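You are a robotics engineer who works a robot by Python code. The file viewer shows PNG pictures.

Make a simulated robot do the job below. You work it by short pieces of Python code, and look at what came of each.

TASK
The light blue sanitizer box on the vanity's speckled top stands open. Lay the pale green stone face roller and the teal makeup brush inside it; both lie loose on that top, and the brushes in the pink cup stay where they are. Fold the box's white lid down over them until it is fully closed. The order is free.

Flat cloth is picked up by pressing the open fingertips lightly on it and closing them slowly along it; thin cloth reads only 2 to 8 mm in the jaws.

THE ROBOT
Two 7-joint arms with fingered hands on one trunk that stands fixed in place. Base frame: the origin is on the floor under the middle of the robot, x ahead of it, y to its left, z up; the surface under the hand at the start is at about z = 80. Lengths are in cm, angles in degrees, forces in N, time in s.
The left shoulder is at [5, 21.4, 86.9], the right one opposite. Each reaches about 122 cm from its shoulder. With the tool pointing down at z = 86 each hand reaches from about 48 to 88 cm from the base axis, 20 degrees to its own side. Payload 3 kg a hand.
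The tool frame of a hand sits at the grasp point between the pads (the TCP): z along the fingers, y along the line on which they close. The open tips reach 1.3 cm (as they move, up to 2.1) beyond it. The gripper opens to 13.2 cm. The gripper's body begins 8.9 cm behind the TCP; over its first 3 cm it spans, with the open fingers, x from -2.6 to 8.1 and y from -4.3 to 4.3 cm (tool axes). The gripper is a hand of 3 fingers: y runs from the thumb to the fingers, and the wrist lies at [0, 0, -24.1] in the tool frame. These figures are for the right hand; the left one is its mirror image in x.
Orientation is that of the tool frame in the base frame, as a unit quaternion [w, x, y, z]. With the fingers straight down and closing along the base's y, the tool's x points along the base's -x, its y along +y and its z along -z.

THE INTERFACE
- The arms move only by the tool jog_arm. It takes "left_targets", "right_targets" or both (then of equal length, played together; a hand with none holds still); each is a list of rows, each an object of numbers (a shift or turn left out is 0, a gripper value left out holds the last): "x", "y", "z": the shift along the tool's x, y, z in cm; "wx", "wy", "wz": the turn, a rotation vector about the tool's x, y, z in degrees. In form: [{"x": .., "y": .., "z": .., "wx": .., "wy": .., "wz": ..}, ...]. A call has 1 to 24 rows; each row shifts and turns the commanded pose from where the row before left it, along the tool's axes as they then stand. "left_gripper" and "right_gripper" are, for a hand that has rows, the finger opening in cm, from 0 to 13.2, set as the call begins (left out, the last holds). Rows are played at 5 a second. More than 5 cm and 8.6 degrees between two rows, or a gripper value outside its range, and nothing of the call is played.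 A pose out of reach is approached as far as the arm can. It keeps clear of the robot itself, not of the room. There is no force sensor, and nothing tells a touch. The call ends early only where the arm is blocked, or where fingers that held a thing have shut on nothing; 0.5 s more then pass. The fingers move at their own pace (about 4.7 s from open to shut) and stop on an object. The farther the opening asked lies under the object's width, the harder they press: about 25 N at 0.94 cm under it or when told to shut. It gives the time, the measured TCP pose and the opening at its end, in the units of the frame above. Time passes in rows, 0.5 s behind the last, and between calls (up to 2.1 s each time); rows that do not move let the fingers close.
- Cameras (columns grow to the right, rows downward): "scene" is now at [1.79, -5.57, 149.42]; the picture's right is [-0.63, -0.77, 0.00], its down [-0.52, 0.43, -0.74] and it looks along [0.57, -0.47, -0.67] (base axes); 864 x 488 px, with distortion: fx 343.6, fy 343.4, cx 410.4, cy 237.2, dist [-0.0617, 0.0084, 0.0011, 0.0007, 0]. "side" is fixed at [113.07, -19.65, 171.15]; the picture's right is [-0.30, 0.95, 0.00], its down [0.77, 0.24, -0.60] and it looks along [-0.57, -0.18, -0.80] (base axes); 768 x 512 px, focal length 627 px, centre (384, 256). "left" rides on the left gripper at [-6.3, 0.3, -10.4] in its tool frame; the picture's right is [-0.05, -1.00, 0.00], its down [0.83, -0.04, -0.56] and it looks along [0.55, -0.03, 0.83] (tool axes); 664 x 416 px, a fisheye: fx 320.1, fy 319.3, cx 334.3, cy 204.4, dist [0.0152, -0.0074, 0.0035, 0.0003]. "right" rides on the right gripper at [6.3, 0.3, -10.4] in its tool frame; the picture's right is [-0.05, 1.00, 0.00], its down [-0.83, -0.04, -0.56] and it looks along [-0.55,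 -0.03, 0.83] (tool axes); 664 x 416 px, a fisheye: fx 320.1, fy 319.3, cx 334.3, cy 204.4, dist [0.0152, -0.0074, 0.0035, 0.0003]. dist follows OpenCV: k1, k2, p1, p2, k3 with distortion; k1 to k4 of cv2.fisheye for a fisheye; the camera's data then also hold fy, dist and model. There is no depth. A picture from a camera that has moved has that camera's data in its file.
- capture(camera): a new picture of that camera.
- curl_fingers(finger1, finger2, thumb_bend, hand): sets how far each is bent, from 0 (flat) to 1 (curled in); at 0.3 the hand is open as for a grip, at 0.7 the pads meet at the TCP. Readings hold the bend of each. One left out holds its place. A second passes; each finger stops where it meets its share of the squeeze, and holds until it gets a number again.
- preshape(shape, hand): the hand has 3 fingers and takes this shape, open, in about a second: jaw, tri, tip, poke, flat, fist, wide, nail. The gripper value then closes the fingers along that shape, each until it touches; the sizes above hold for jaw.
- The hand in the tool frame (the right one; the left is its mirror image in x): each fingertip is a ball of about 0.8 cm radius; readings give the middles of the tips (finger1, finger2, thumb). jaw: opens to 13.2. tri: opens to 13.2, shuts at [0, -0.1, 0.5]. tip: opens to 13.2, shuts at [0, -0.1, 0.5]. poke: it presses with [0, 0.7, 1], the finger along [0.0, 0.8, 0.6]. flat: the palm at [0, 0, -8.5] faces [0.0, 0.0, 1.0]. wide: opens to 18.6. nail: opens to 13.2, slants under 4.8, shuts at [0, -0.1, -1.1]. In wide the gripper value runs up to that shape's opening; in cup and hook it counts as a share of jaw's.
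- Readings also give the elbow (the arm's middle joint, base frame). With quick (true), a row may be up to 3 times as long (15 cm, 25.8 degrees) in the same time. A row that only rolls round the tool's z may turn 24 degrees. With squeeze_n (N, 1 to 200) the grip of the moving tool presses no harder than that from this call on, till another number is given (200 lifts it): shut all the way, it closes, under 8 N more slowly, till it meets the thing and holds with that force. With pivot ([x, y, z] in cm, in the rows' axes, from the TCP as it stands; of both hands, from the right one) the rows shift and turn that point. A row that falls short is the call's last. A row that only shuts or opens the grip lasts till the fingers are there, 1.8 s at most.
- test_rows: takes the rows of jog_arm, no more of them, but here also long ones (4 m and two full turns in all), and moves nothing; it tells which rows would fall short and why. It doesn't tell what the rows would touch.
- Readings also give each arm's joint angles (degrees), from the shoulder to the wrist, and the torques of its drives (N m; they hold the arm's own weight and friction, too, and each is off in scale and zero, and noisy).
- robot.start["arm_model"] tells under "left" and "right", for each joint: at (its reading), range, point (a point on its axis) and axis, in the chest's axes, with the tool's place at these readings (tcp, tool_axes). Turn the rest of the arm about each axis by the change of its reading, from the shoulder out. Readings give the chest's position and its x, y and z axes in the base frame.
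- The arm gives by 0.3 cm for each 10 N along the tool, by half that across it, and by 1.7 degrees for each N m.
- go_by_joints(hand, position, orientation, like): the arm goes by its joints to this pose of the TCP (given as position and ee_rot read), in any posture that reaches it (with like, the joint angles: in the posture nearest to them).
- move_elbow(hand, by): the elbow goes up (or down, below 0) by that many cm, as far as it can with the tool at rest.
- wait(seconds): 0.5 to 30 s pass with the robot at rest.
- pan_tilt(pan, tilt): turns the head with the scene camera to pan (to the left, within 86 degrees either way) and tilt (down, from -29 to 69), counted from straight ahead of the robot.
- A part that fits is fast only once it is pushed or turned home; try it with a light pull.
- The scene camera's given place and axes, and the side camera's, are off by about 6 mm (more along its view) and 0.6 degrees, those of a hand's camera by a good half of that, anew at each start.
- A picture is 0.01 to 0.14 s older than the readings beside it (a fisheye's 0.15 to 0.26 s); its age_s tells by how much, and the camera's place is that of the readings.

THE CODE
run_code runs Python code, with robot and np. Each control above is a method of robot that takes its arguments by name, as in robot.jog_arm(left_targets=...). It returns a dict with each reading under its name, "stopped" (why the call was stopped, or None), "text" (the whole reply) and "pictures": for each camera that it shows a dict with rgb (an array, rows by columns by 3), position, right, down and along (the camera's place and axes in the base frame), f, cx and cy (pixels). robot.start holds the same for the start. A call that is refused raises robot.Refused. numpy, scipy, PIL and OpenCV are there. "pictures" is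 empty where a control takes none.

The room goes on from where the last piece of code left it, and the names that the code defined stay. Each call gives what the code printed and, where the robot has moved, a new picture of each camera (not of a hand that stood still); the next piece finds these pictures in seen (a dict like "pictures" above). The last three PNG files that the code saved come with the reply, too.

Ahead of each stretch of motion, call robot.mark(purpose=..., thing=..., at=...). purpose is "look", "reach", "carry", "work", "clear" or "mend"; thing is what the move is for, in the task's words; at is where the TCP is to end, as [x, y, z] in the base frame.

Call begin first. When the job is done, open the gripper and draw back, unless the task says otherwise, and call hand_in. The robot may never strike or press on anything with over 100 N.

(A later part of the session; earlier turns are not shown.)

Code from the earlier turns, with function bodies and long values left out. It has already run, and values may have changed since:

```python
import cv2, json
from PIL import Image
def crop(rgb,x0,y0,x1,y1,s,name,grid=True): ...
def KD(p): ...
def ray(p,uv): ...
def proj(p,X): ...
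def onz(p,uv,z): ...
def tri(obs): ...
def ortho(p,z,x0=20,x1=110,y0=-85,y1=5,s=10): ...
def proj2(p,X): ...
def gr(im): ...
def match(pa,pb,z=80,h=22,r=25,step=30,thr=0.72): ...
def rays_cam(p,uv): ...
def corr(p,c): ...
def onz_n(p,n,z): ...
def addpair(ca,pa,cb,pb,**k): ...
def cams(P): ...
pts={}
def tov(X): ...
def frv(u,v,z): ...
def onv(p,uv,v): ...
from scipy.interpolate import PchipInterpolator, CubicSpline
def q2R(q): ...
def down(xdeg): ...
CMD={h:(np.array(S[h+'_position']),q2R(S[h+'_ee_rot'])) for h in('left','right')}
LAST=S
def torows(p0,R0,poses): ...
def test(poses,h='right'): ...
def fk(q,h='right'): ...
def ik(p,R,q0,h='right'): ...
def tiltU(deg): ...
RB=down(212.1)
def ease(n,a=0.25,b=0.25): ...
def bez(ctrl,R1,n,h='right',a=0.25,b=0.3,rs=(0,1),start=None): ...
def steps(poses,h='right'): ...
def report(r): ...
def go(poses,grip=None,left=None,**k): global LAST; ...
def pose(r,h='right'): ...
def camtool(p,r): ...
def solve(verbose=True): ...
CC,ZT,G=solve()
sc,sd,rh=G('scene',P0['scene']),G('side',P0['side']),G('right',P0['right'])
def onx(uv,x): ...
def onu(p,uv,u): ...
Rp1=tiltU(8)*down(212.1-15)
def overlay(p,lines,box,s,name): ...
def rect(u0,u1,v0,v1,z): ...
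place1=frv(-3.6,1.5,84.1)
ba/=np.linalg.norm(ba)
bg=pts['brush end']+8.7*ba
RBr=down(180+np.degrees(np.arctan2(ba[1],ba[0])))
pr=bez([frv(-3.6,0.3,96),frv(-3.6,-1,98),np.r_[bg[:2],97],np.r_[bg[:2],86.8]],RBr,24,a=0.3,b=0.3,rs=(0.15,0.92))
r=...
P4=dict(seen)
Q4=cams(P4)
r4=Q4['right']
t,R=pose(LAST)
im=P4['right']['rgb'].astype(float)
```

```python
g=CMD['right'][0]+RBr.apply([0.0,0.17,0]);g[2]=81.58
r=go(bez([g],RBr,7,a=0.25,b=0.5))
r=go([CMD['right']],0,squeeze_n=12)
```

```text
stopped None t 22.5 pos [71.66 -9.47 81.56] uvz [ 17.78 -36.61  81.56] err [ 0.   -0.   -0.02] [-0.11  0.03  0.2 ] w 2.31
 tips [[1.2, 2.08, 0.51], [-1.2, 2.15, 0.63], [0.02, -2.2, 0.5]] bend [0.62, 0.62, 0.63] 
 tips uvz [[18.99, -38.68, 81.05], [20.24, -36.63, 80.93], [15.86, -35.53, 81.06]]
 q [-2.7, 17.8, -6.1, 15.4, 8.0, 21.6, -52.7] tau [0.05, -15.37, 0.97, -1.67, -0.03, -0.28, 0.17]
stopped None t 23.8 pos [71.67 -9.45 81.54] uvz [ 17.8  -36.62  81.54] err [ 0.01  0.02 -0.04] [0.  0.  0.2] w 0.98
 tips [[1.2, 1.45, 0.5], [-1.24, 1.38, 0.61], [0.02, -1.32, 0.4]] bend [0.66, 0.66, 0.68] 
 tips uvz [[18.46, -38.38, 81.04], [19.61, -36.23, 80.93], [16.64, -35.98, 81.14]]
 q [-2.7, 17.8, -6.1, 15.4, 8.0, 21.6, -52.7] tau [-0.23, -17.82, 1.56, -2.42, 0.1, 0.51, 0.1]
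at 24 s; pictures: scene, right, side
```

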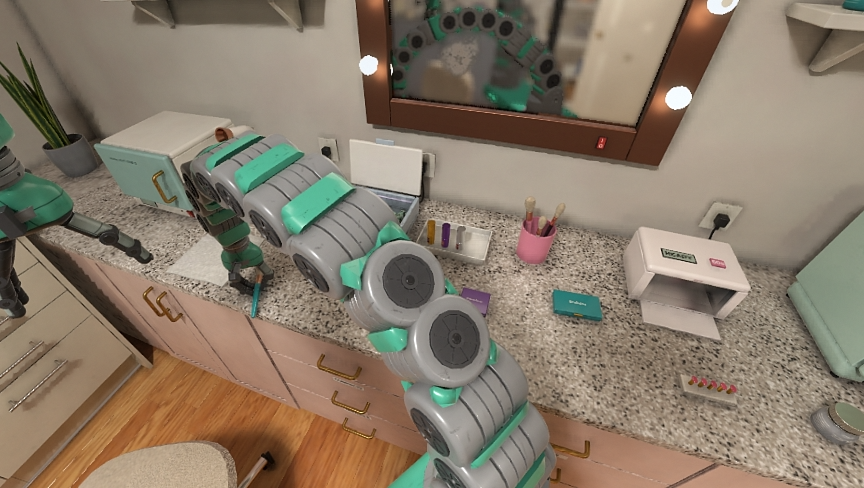

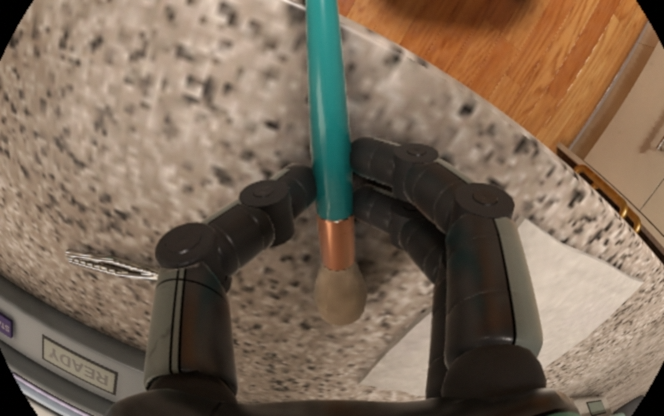

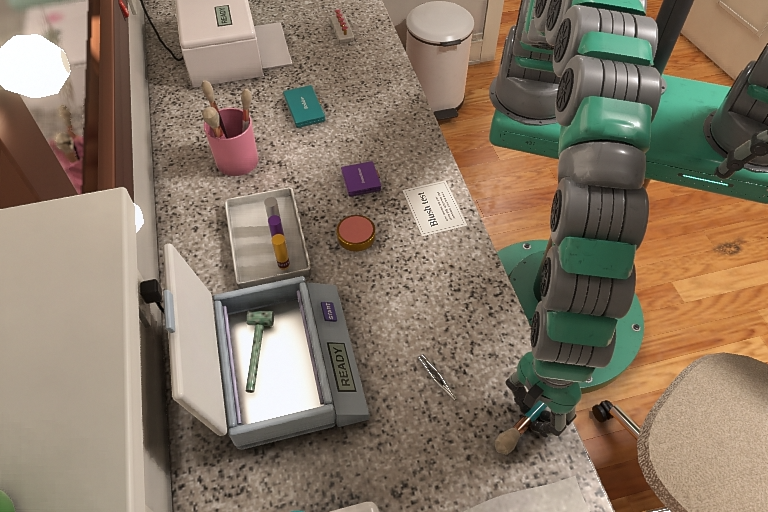

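```python
Rp2=down(212.1-13)
place2=frv(1.4,-1.0,83.8);hov2=frv(1.4,-1.0,89.5)
p0=CMD['right'][0]
pr=bez([p0+[0,0,13],frv(7,-13,96),frv(1.4,-1.0,95),hov2],Rp2,24,a=0.35,b=0.3,rs=(0.08,0.9))
print(steps(pr));print(np.array([tov(p) for p,_ in pr]).T)
t=test(pr[:23]+[(place2,Rp2)])
if 'every row' in t['text']:
    robot.mark(purpose='carry',thing='teal makeup brush',at=[float(x) for x in place2])
    r=go(pr)
```

```text
(np.float64(2.880487420559236), np.float64(3.57))
[[ 17.77  17.76  17.71  17.58  17.31  16.84  16.16  15.26  14.18  13.05  11.89  10.71   9.52   8.32   7.12   5.91   4.71   3.64   2.75   2.07   1.64
    1.45   1.4    1.4 ]
 [-36.61 -36.59 -36.48 -36.19 -35.6  -34.57 -33.07 -31.11 -28.76 -26.29 -23.75 -21.18 -18.59 -15.98 -13.37 -10.75  -8.15  -5.83  -3.91  -2.45  -1.51
   -1.1   -1.01  -1.  ]
 [ 81.75  82.27  83.11  84.27  85.66  87.18  88.67  90.06  91.27  92.21  92.94  93.49  93.89  94.14  94.24  94.19  93.96  93.53  92.91  92.11  91.17
   90.29  89.7   89.5 ]]
every row is in reach
right fingertips at the last pose, as now bent (base frame): [[75.1, -47.4, 83.2], [77.4, -46.6, 83.1], [77.2, -49.5, 83.4]]
stopped None t 29.1 pos [ 76.56 -48.33  89.36] uvz [ 1.28 -1.09 89.36] err [-0.15  0.01 -0.14] [ 0.09  0.13 -0.21] w 1.0
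 tips [[1.2, 1.45, 0.5], [-1.24, 1.38, 0.61], [-0.02, -1.42, 0.36]] bend [0.66, 0.66, 0.67] 
 tips uvz [[0.44, -2.77, 88.87], [2.8, -2.15, 88.75], [0.97, 0.3, 89.0]]
 q [15.7, 23.0, 3.2, 3.3, -2.3, 32.5, -130.8] tau [-0.04, -21.26, -0.95, -4.26, 0.05, -0.07, 0.11]
at 29 s; pictures: scene, right, side
```

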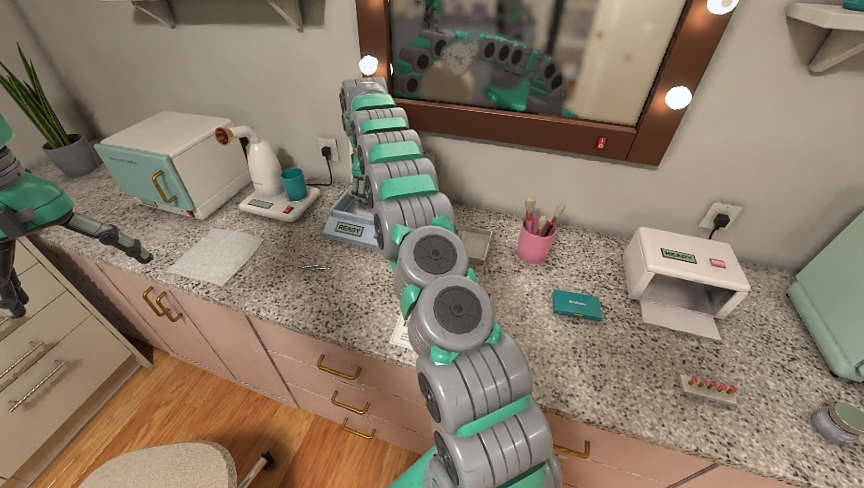

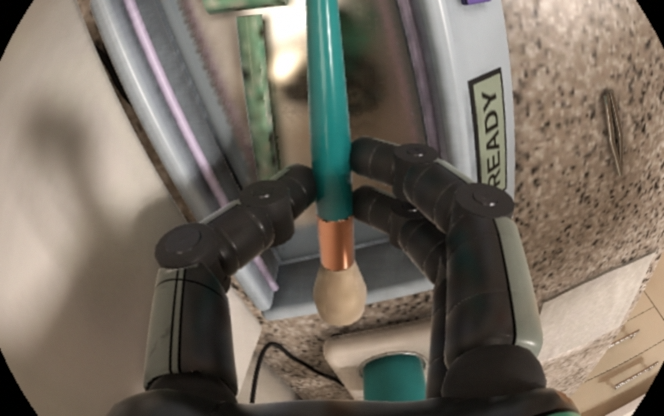

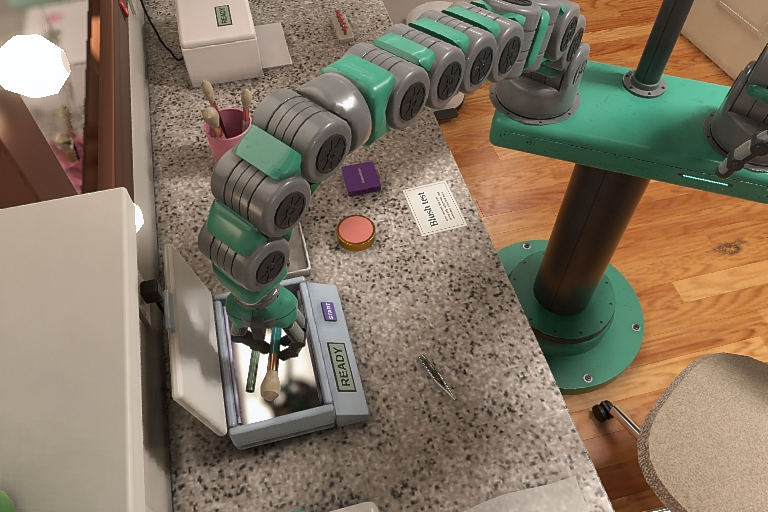

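```python
place2=frv(1.4,-0.95,83.75)
r=go(bez([place2],Rp2,8,a=0.25,b=0.55))
if r['stopped'] is None and abs(r['right_position'][2]-83.7)<0.35:
    robot.mark(purpose='clear',thing='teal makeup brush',at=[float(x) for x in place2])
    r=go([CMD['right']],2.3)
```

```text
stopped None t 31.0 pos [ 76.72 -48.51  83.64] uvz [ 1.32 -0.85 83.64] err [-0.02 -0.13 -0.11] [ 0.08  0.25 -0.21] w 1.0
 tips [[1.2, 1.45, 0.5], [-1.24, 1.38, 0.61], [-0.02, -1.42, 0.36]] bend [0.66, 0.66, 0.67] 
 tips uvz [[0.48, -2.54, 83.15], [2.84, -1.91, 83.03], [1.01, 0.54, 83.28]]
 q [15.9, 23.6, 3.2, 5.0, -2.1, 29.7, -130.7] tau [-0.13, -22.34, -0.99, -4.84, 0.09, 0.16, 0.08]
stopped None t 32.3 pos [ 76.73 -48.51  83.65] uvz [ 1.33 -0.84 83.65] err [-0.01 -0.13 -0.1 ] [-0.02  0.11 -0.21] w 2.36
 tips [[1.23, 1.9, 0.49], [-1.19, 1.82, 0.56], [0.02, -2.17, 0.36]] bend [0.63, 0.63, 0.62] 
 tips uvz [[0.56, -2.97, 83.16], [2.9, -2.34, 83.09], [0.81, 1.27, 83.29]]
 q [15.9, 23.6, 3.2, 5.1, -2.1, 29.7, -130.7] tau [-0.13, -21.91, -0.92, -4.54, 0.07, 0.12, 0.13]
at 32 s; pictures: scene, right, side
```

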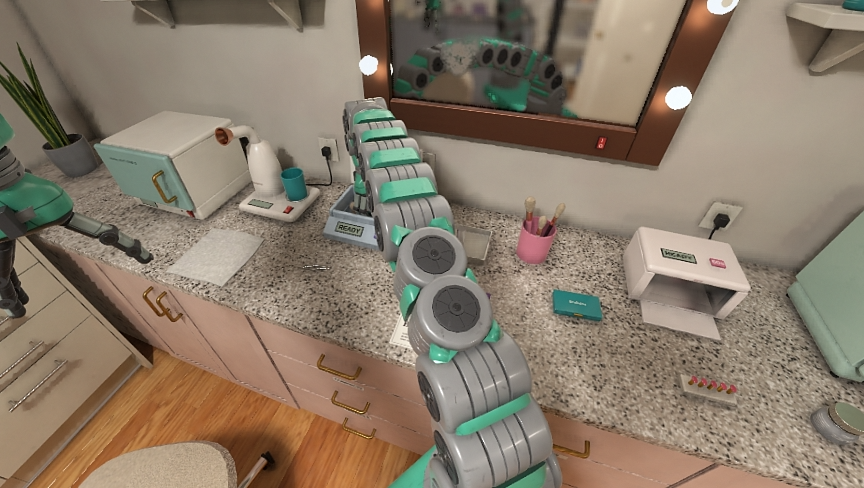

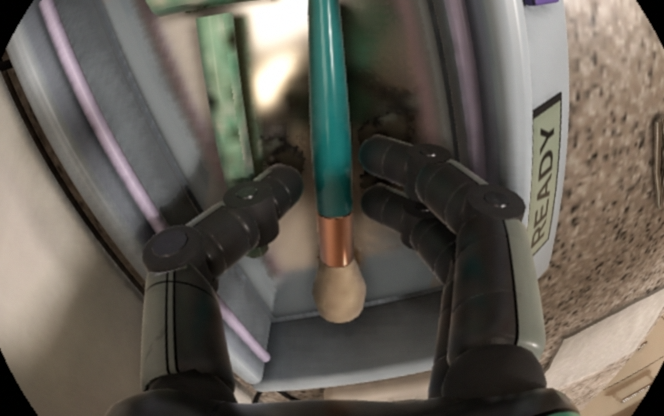

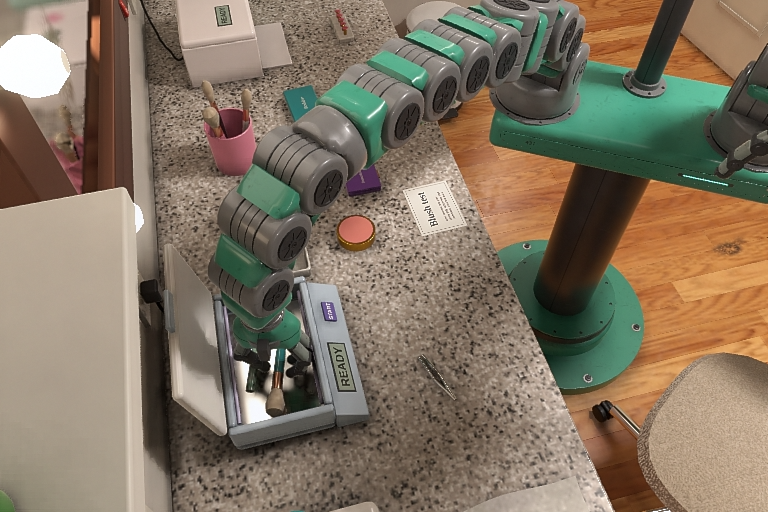

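```python
print('frame edge',tov(onz(sd,(131.5,100),105.9)),tov(onz(sd,(133.5,190),105.9)))
for v in(13.4,13.9,14.4): print(onv(sc,(366,123),v),onv(sc,(470,138),v),onv(rh,(400,392),v))
print('bulb',tov(tri([(sc,(368,64.5)),(sd,(123,218))])[0]), 'front', tov(onz(sd,(144,218),124)))
HG=np.array([7.35,86.75]);UL=-0.5
def lid(th,r,n):
    a=np.radians(th);return HG+r*np.array([-np.cos(a),np.sin(a)])+n*np.array([np.sin(a),np.cos(a)])
print('tab model',lid(100,16.4,.2),lid(100,16.4,1.0),'seen',tov(onz(sd,(172,328),102.85)),tov(onz(sd,(165.7,328),102.75)))
print('lid model',lid(100,15,0),lid(100,15,1.2),'seen',tov(onz(sd,(181.5,380),101.4)),tov(onz(sd,(170.7,380),101.2)))
THB=np.array([0,-3.05,0.43])
def hp(th,r,n,tau):
    R=tiltU(tau)*RB;return frv(UL,*lid(th,r,n))-R.apply(THB),R
KT=[100,90,75,60,45,30,18,10,4,0];KR=[15.7,15.6,15.3,14.7,13.9,12.9,12.2,12.3,12.9,13.0];KN=[2.35,2.15,2.05,2.05,2.05,2.05,2.05,2.05,2.05,2.05];KA=[35,33,32,32,33,34,34,31,26,23]
fi=PchipInterpolator(KT[::-1],np.c_[KR,KN,KA][::-1])
def arc(th): return hp(th,*fi(th))
def draw(items,name):
    s=30;im=np.full((36*s,38*s,3),255,np.uint8)
    px=lambda a:(int((a[0]+20)*s),int((114-a[1])*s))
    def poly(P,c): cv2.polylines(im,[np.array([px(a) for a in P])],True,c,1)
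    poly([(-7.65,80),(7.35,80),(7.35,86.7),(-7.65,86.7)],(0,0,0));poly([(-7.65,85),(-12.6,81.8),(-12.6,80),(-7.65,80)],(0,0,0));poly([(17,80),(17,114),(13.9,114),(13.9,105.9),(17,105.9)],(0,0,0))
    for k,(th,(p,R)) in enumerate(items):
        c=[(255,0,0),(0,150,0),(0,0,255),(200,120,0),(150,0,150)][k%5]
        poly([lid(th,*a) for a in[(0,0),(15,0),(15,.2),(16.4,.2),(16.4,1),(15,1),(15,1.2),(0,1.2)]],c)
        for ch in([(-3.05,.43,.85),(-3.65,-1.9,1),(-5.05,-4.9,1.15),(-3,-9,1.3)],[(2.95,.5,.8),(4.2,-1.75,.9),(4.9,-4.95,1),(3,-9,1.3)]):
            Pp=[tov(p+R.apply([0,y,z]))[1:] for y,z,_ in ch]
            for a,(y,z,rr) in zip(Pp,ch): cv2.circle(im,px(a),int(rr*s),c,1)
            for a,b in zip(Pp[:-1],Pp[1:]): cv2.line(im,px(a),px(b),c,1)
    Image.fromarray(im).save(name)
pre=hp(100,18.1,-1.2,35);over=hp(100,18.0,2.3,35);hook=hp(100,15.7,2.8,35)
draw([(100,hook)]+[(t,arc(t)) for t in(60,30,0)],'a.png');draw([(100,over)]+[(t,arc(t)) for t in(75,45,10)],'b.png')
pr=bez([frv(1.4,-0.8,95),frv(0,0,101),pre[0]],pre[1],17,a=0.3,b=0.3,rs=(0.18,0.95))
print(steps(pr));print(np.array([tov(p) for p,_ in pr]).T)
t=test(pr+[over,hook]+[arc(t) for t in(80,50,20,0)])
```

```text
frame edge [-38.34  13.18 105.9 ] [-18.64  13.33 105.9 ]
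[  7.23  13.4  105.98] [-24.81  13.4  105.75] [  0.61  13.4  106.65]
[  7.49  13.9  105.74] [-24.73  13.9  105.51] [  1.01  13.9  106.4 ]
[  7.74  14.4  105.5 ] [-24.65  14.4  105.27] [  1.4   14.4  106.16]
bulb [  3.01   9.23 124.06] front [  3.69   7.13 124.  ]
tab model [ 10.39 102.87] [ 11.18 102.73] seen [  3.27  10.1  102.85] [  3.01  10.89 102.75]
lid model [  9.95 101.52] [ 11.14 101.31] seen [  9.94   9.75 101.4 ] [  9.5   11.06 101.2 ]
(np.float64(1.9052847634933734), np.float64(4.0669422162110935))
[[  1.4    1.4    1.39   1.37   1.32   1.23   1.11   0.95   0.75   0.52   0.27   0.    -0.21  -0.36  -0.44  -0.49  -0.5 ]
 [ -0.95  -0.94  -0.92  -0.89  -0.82  -0.71  -0.54  -0.27   0.13   0.71   1.54   2.68   3.93   5.04   5.87   6.39   6.57]
 [ 83.94  84.5   85.43  86.74  88.42  90.32  92.21  94.09  95.94  97.74  99.43 100.93 102.03 102.71 103.11 103.32 103.39]]
every row is in reach
right fingertips at the last pose, as now bent (base frame): [[69.2, -42.1, 86.7], [71.2, -40.9, 86.7], [72.2, -44.6, 88.4]]
at 32 s; pictures: scene, side, a.png, b.png
```

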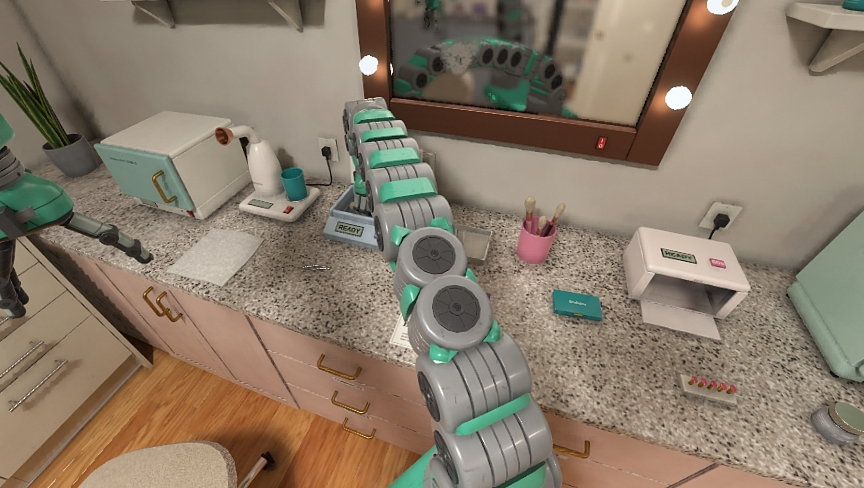

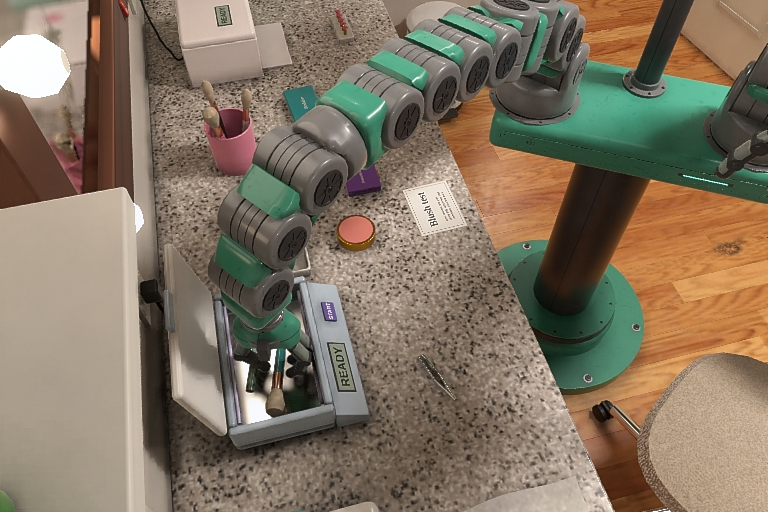

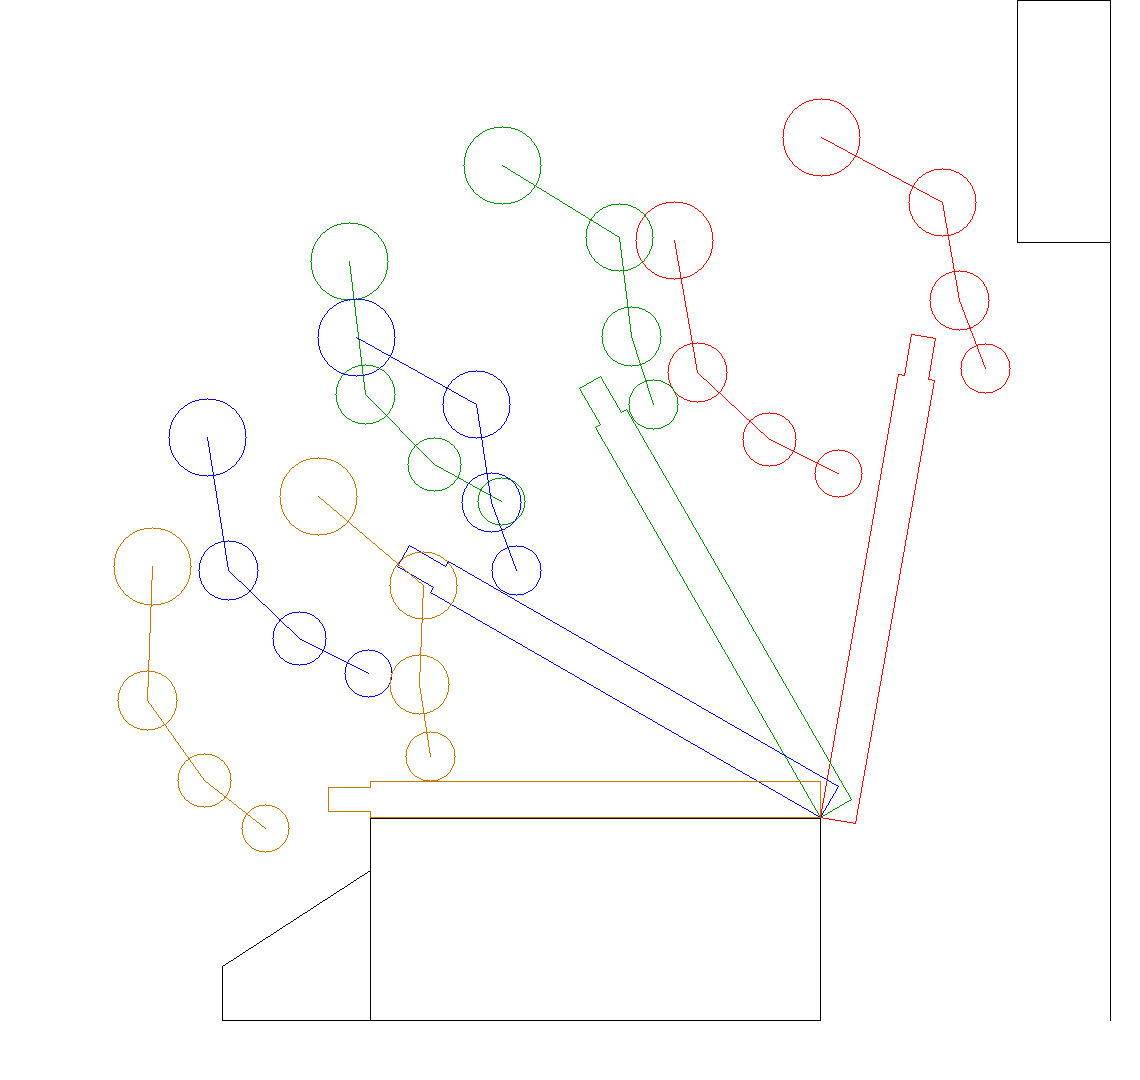

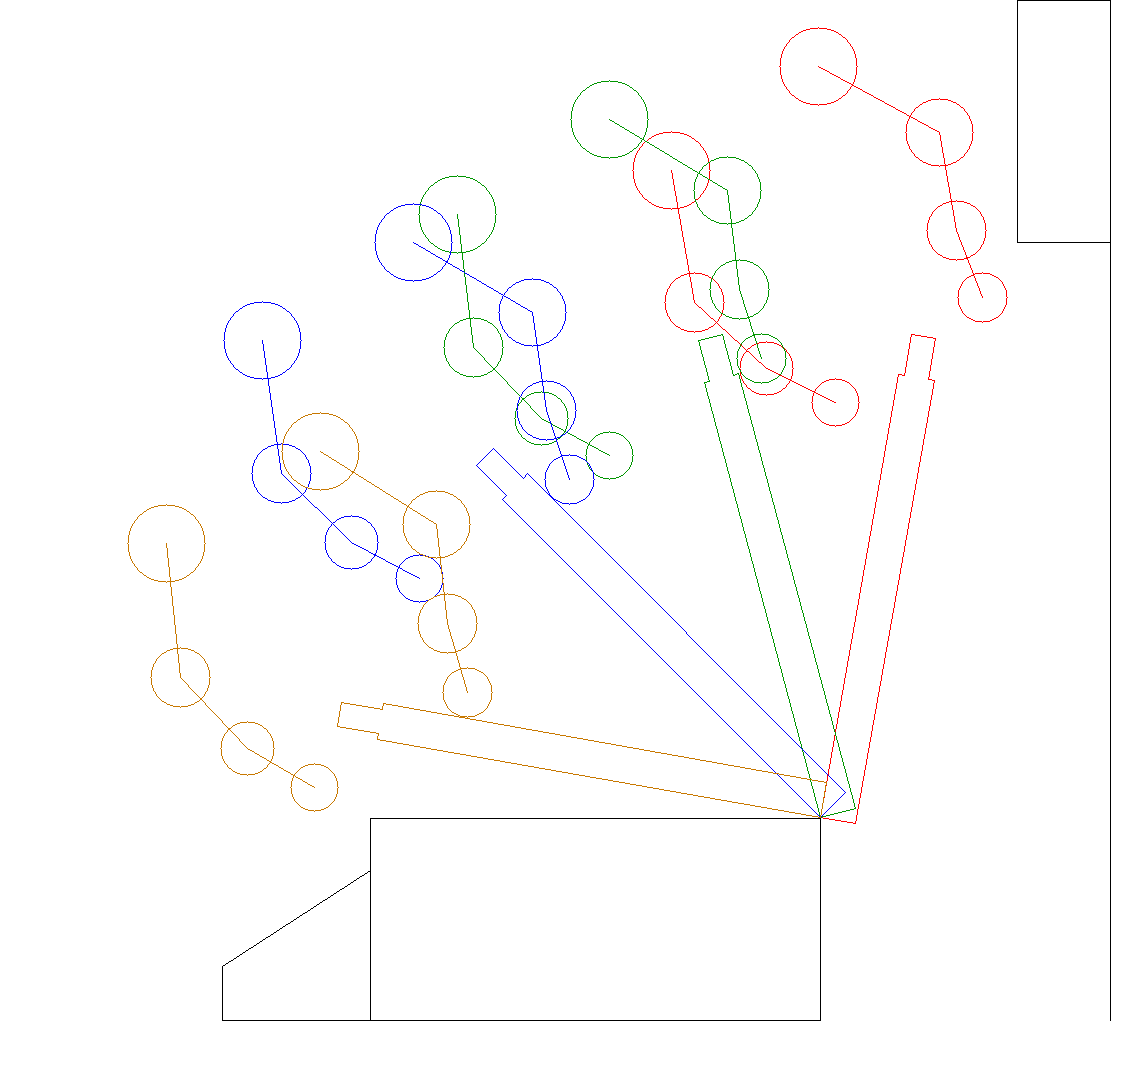

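```python
over=hp(100,17.9,1.9,35);hook=hp(100,15.7,2.45,35)
robot.mark(purpose='reach',thing="sanitizer box's white lid",at=[float(x) for x in hook[0]])
r=go(pr)
c=robot.capture(camera='right')['pictures']['right'];r5=corr(c,CC['right'])
def lidlines(th,col=(255,0,0)):
    f=lambda u,r,n:(u,*lid(th,r,n))
    return [([f(-11.8,0,0),f(-11.8,15,0),f(11.85,15,0),f(11.85,0,0),f(-11.8,0,0)],col),([f(-11.8,0,1.2),f(-11.8,15,1.2),f(11.85,15,1.2),f(11.85,0,1.2),f(-11.8,0,1.2)],(0,255,0)),([f(-2.9,15,.2),f(-2.9,16.4,.2),f(3.1,16.4,.2),f(3.1,15,.2)],col),([f(-2.9,15,1),f(-2.9,16.4,1),f(3.1,16.4,1),f(3.1,15,1)],(0,255,0))]
overlay(r5,lidlines(100),(0,0,664,416),2,'a.png')
```

```text
stopped None t 36.1 pos [ 79.21 -55.76 103.33] uvz [ -0.43   6.62 103.33] err [ 0.09 -0.   -0.06] [ 0.13  0.11 -0.25] w 2.41
 tips [[1.23, 1.9, 0.49], [-1.19, 1.82, 0.56], [0.02, -2.17, 0.36]] bend [0.63, 0.63, 0.62] 
 tips uvz [[-1.65, 5.33, 101.84], [0.77, 5.45, 101.83], [-0.45, 8.6, 104.27]]
 q [23.2, 15.9, -5.0, 11.3, -19.1, 20.6, -130.6] tau [-0.26, -20.15, 0.67, -5.79, -0.75, -0.05, 0.13]
at 36 s; pictures: scene, right, side, a.png
```

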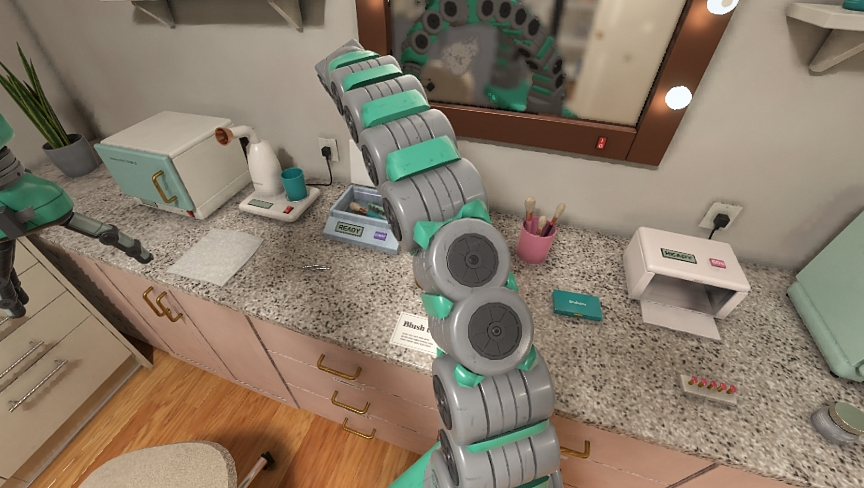

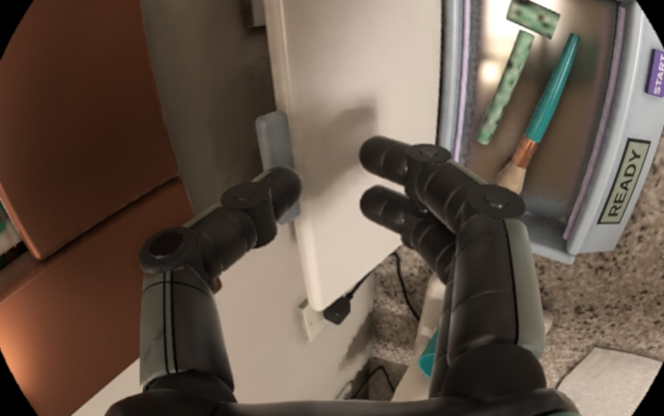

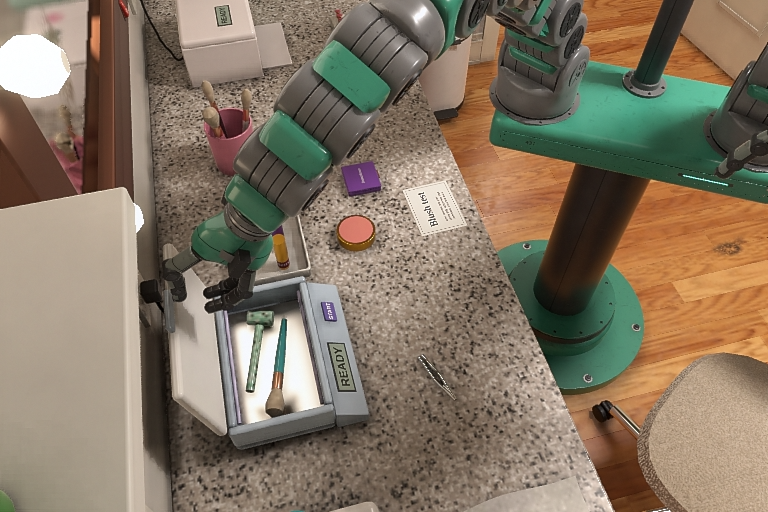

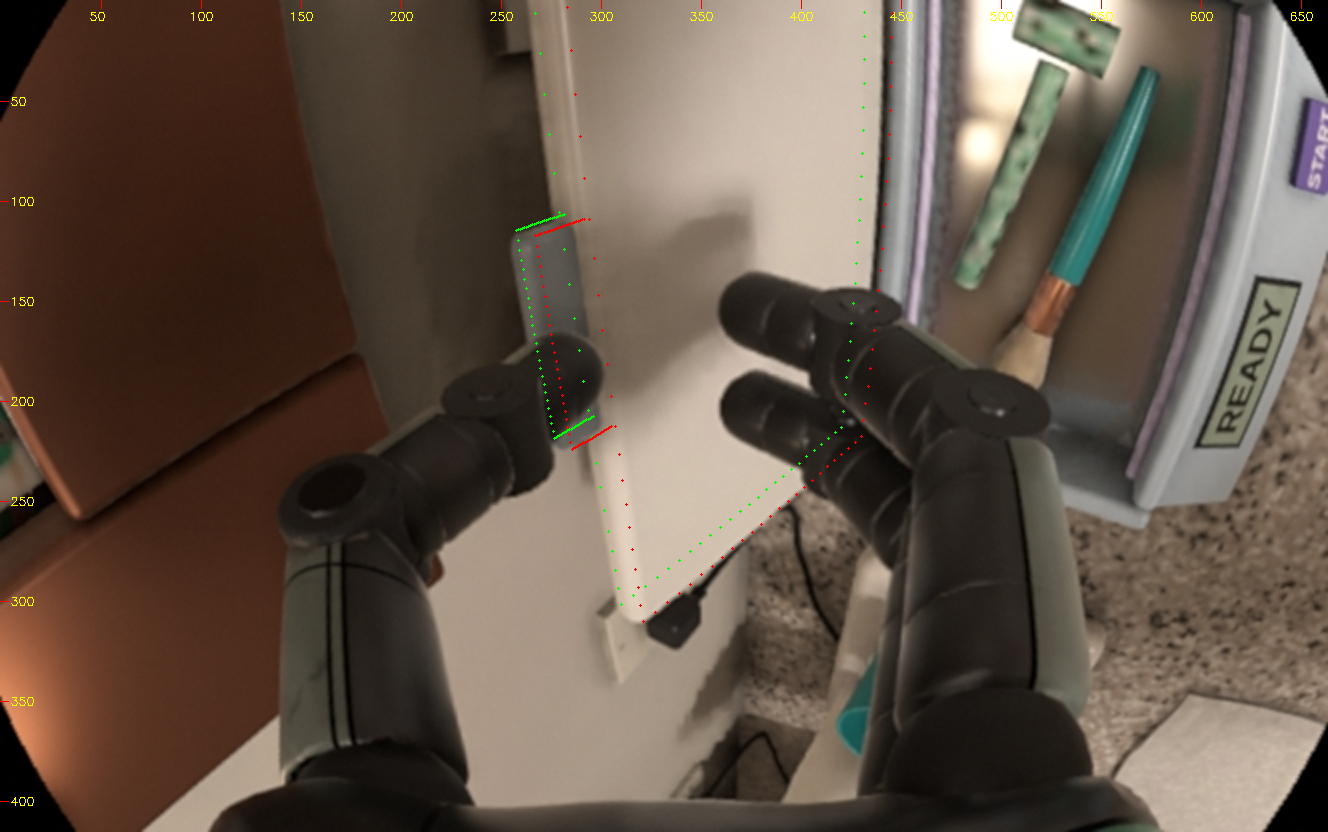

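```python
THB=np.array([0,-2.9,0.43])
hook=hp(100,15.7,2.55,35)
pr=bez([hp(100,18.7,1.2,35)[0],hp(100,18.5,2.6,35)[0],hp(100,17.6,2.3,35)[0],hook[0]],hook[1],10,a=0.35,b=0.35)
print(np.array([tov(p+R.apply(THB)) for p,R in pr]).T)
r=go(pr,4.0)
overlay(corr(robot.capture(camera='side')['pictures']['side'],CC['side']),lidlines(100),(120,200,300,450),4,'a.png')
```

```text
[[ -0.5   -0.5   -0.5   -0.5   -0.5   -0.5   -0.5   -0.5   -0.5   -0.5 ]
 [  9.32   9.7   10.35  11.22  12.09  12.64  12.67  12.62  12.59  12.59]
 [104.71 104.74 104.76 104.72 104.48 103.8  102.93 102.28 101.9  101.77]]
stopped None t 38.4 pos [ 80.81 -58.58 100.41] uvz [ -0.57   9.86 100.41] err [-0.12  0.06 -0.05] [ 0.07  0.2  -0.25] w 4.07
 tips [[1.23, 2.83, 0.45], [-1.21, 2.78, 0.56], [-0.02, -2.95, 0.4]] bend [0.58, 0.58, 0.58] 
 tips uvz [[-1.8, 7.79, 98.43], [0.64, 7.9, 98.36], [-0.56, 12.51, 101.77]]
 q [24.1, 17.8, -4.4, 9.8, -20.1, 20.5, -132.0] tau [-0.04, -20.99, 0.96, -5.22, -0.74, -0.19, 0.11]
at 38 s; pictures: scene, right, side, a.png
```

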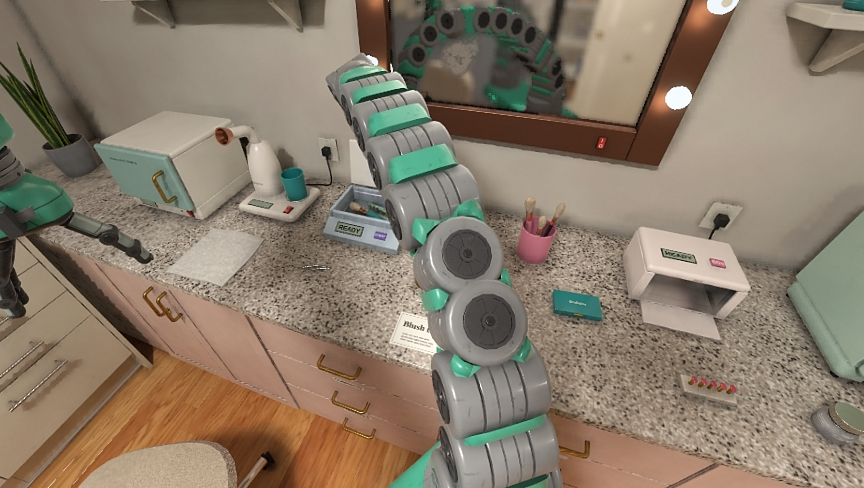

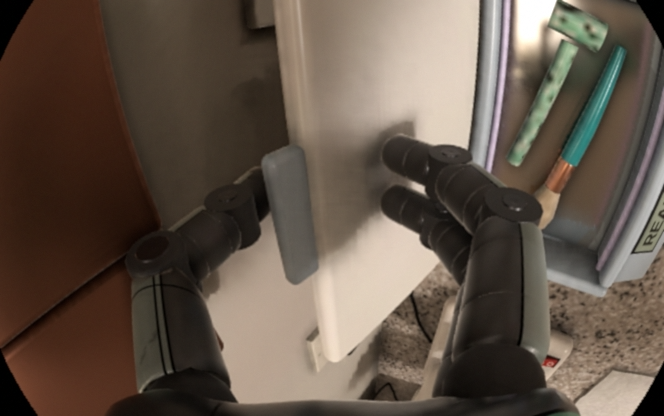

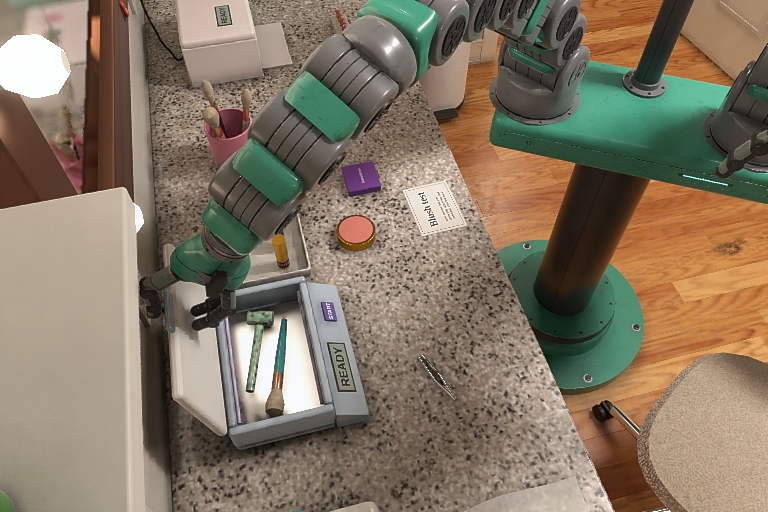

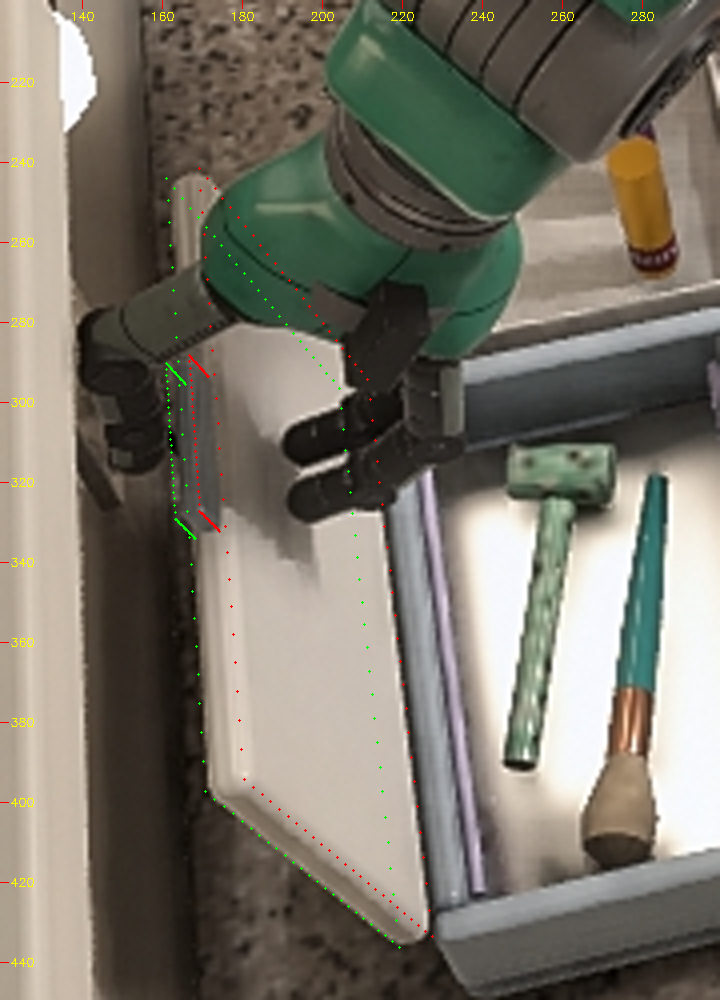

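```python
KN[0]=2.55;fi=PchipInterpolator(KT[::-1],np.c_[KR,KN,KA][::-1])
pr=[arc(100-68*s) for s in ease(17,0.3,0.2)];print(steps(pr))
robot.mark(purpose='work',thing="sanitizer box's white lid",at=[float(x) for x in arc(0)[0]])
r=go(pr)
overlay(corr(robot.capture(camera='side')['pictures']['side'],CC['side']),lidlines(32),(180,210,390,460),4,'a.png')
overlay(corr(robot.capture(camera='right')['pictures']['right'],CC['right']),lidlines(32),(0,0,664,416),2,'b.png')
```

```text
(np.float64(1.4975529439722657), np.float64(0.6708))
stopped None t 42.2 pos [ 72.79 -45.76  93.96] uvz [-0.55 -5.27 93.96] err [-0.05 -0.02 -0.17] [-0.01 -0.08 -0.14] w 3.98
 tips [[1.23, 2.83, 0.45], [-1.21, 2.78, 0.56], [-0.02, -2.95, 0.4]] bend [0.58, 0.58, 0.58] 
 tips uvz [[-1.77, -7.36, 92.0], [0.67, -7.25, 91.94], [-0.54, -2.6, 95.28]]
 q [22.0, 12.1, -12.5, 20.2, -11.6, 13.4, -117.2] tau [-0.43, -16.97, 2.81, -4.14, -0.53, -0.11, 0.13]
at 42 s; pictures: scene, right, side, a.png, b.png
```

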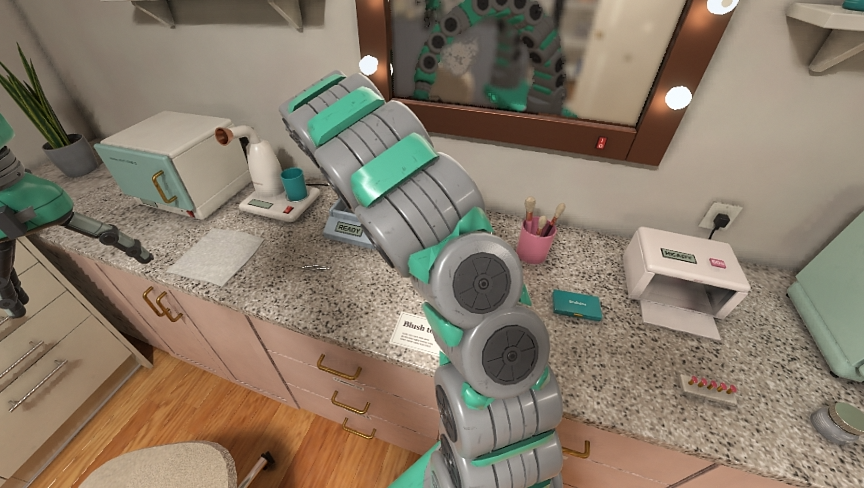

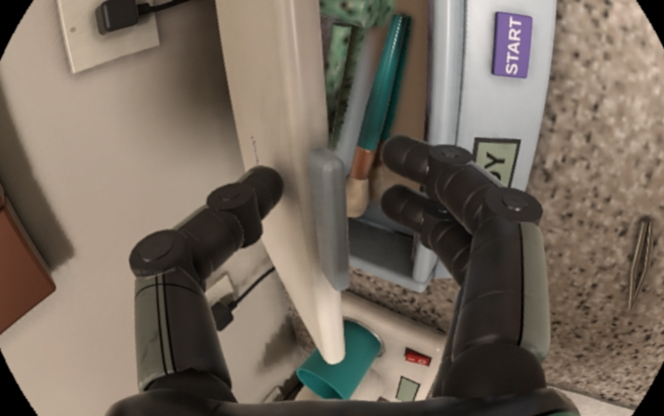

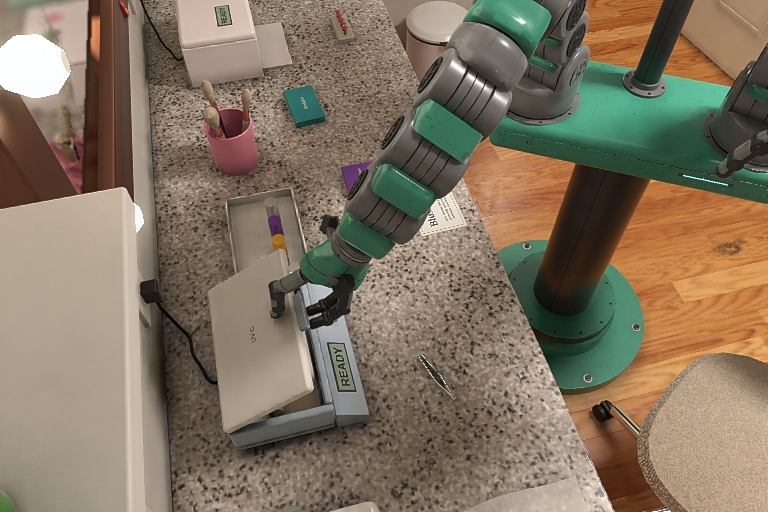

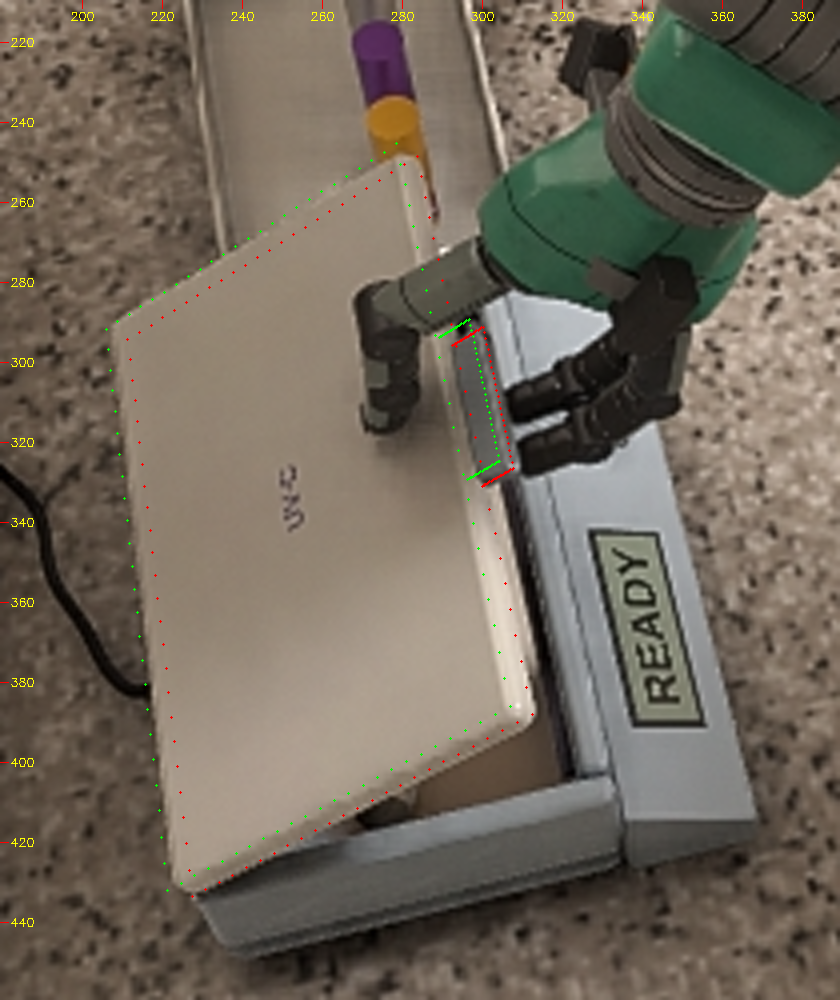

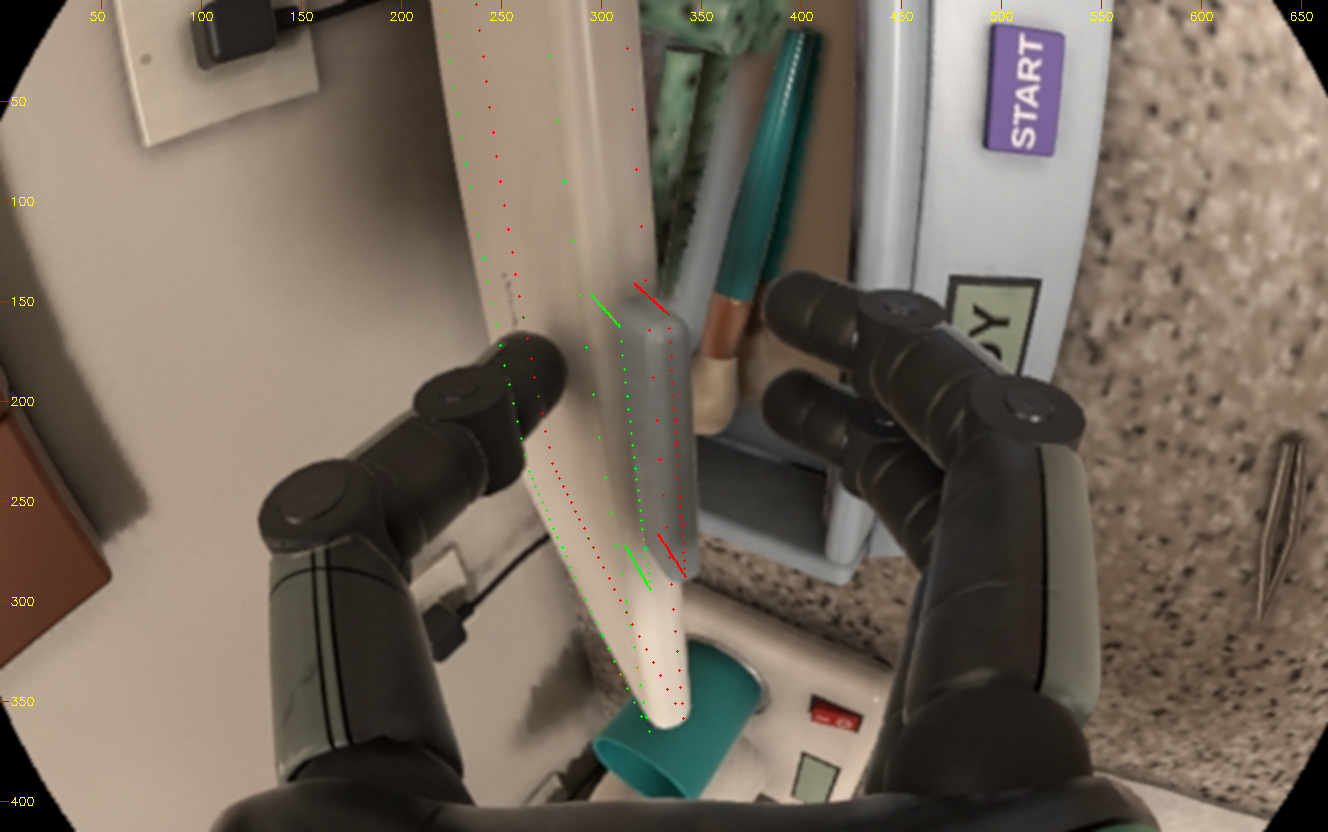

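```python
KN[-1]=1.88;KN[-2]=2.0;fi=PchipInterpolator(KT[::-1],np.c_[KR,KN,KA][::-1])
pr=[arc(32*(1-s)) for s in ease(14,0.2,0.6)];print(steps(pr))
r=go(pr)
overlay(corr(robot.capture(camera='side')['pictures']['side'],CC['side']),lidlines(0),(190,250,390,460),5,'a.png')
overlay(corr(robot.capture(camera='right')['pictures']['right'],CC['right']),lidlines(0),(0,0,664,416),2,'b.png')
```

```text
(np.float64(0.8392370404123021), np.float64(2.2693))
stopped None t 45.5 pos [ 71.16 -42.93  88.48] uvz [-0.43 -8.53 88.48] err [0.04 0.07 0.59] [-0.7  -0.33 -0.07] w 4.26
 tips [[1.23, 2.83, 0.45], [-1.21, 2.78, 0.56], [-0.03, -3.24, 0.42]] bend [0.58, 0.58, 0.57] 
 tips uvz [[-1.66, -10.94, 86.93], [0.78, -10.85, 86.85], [-0.4, -5.39, 89.4]]
 q [17.7, 13.4, -7.4, 20.3, -10.6, 14.2, -121.6] tau [-0.06, 3.11, 1.35, 11.61, 0.67, 2.52, 0.14]
at 45 s; pictures: scene, right, side, a.png, b.png
```

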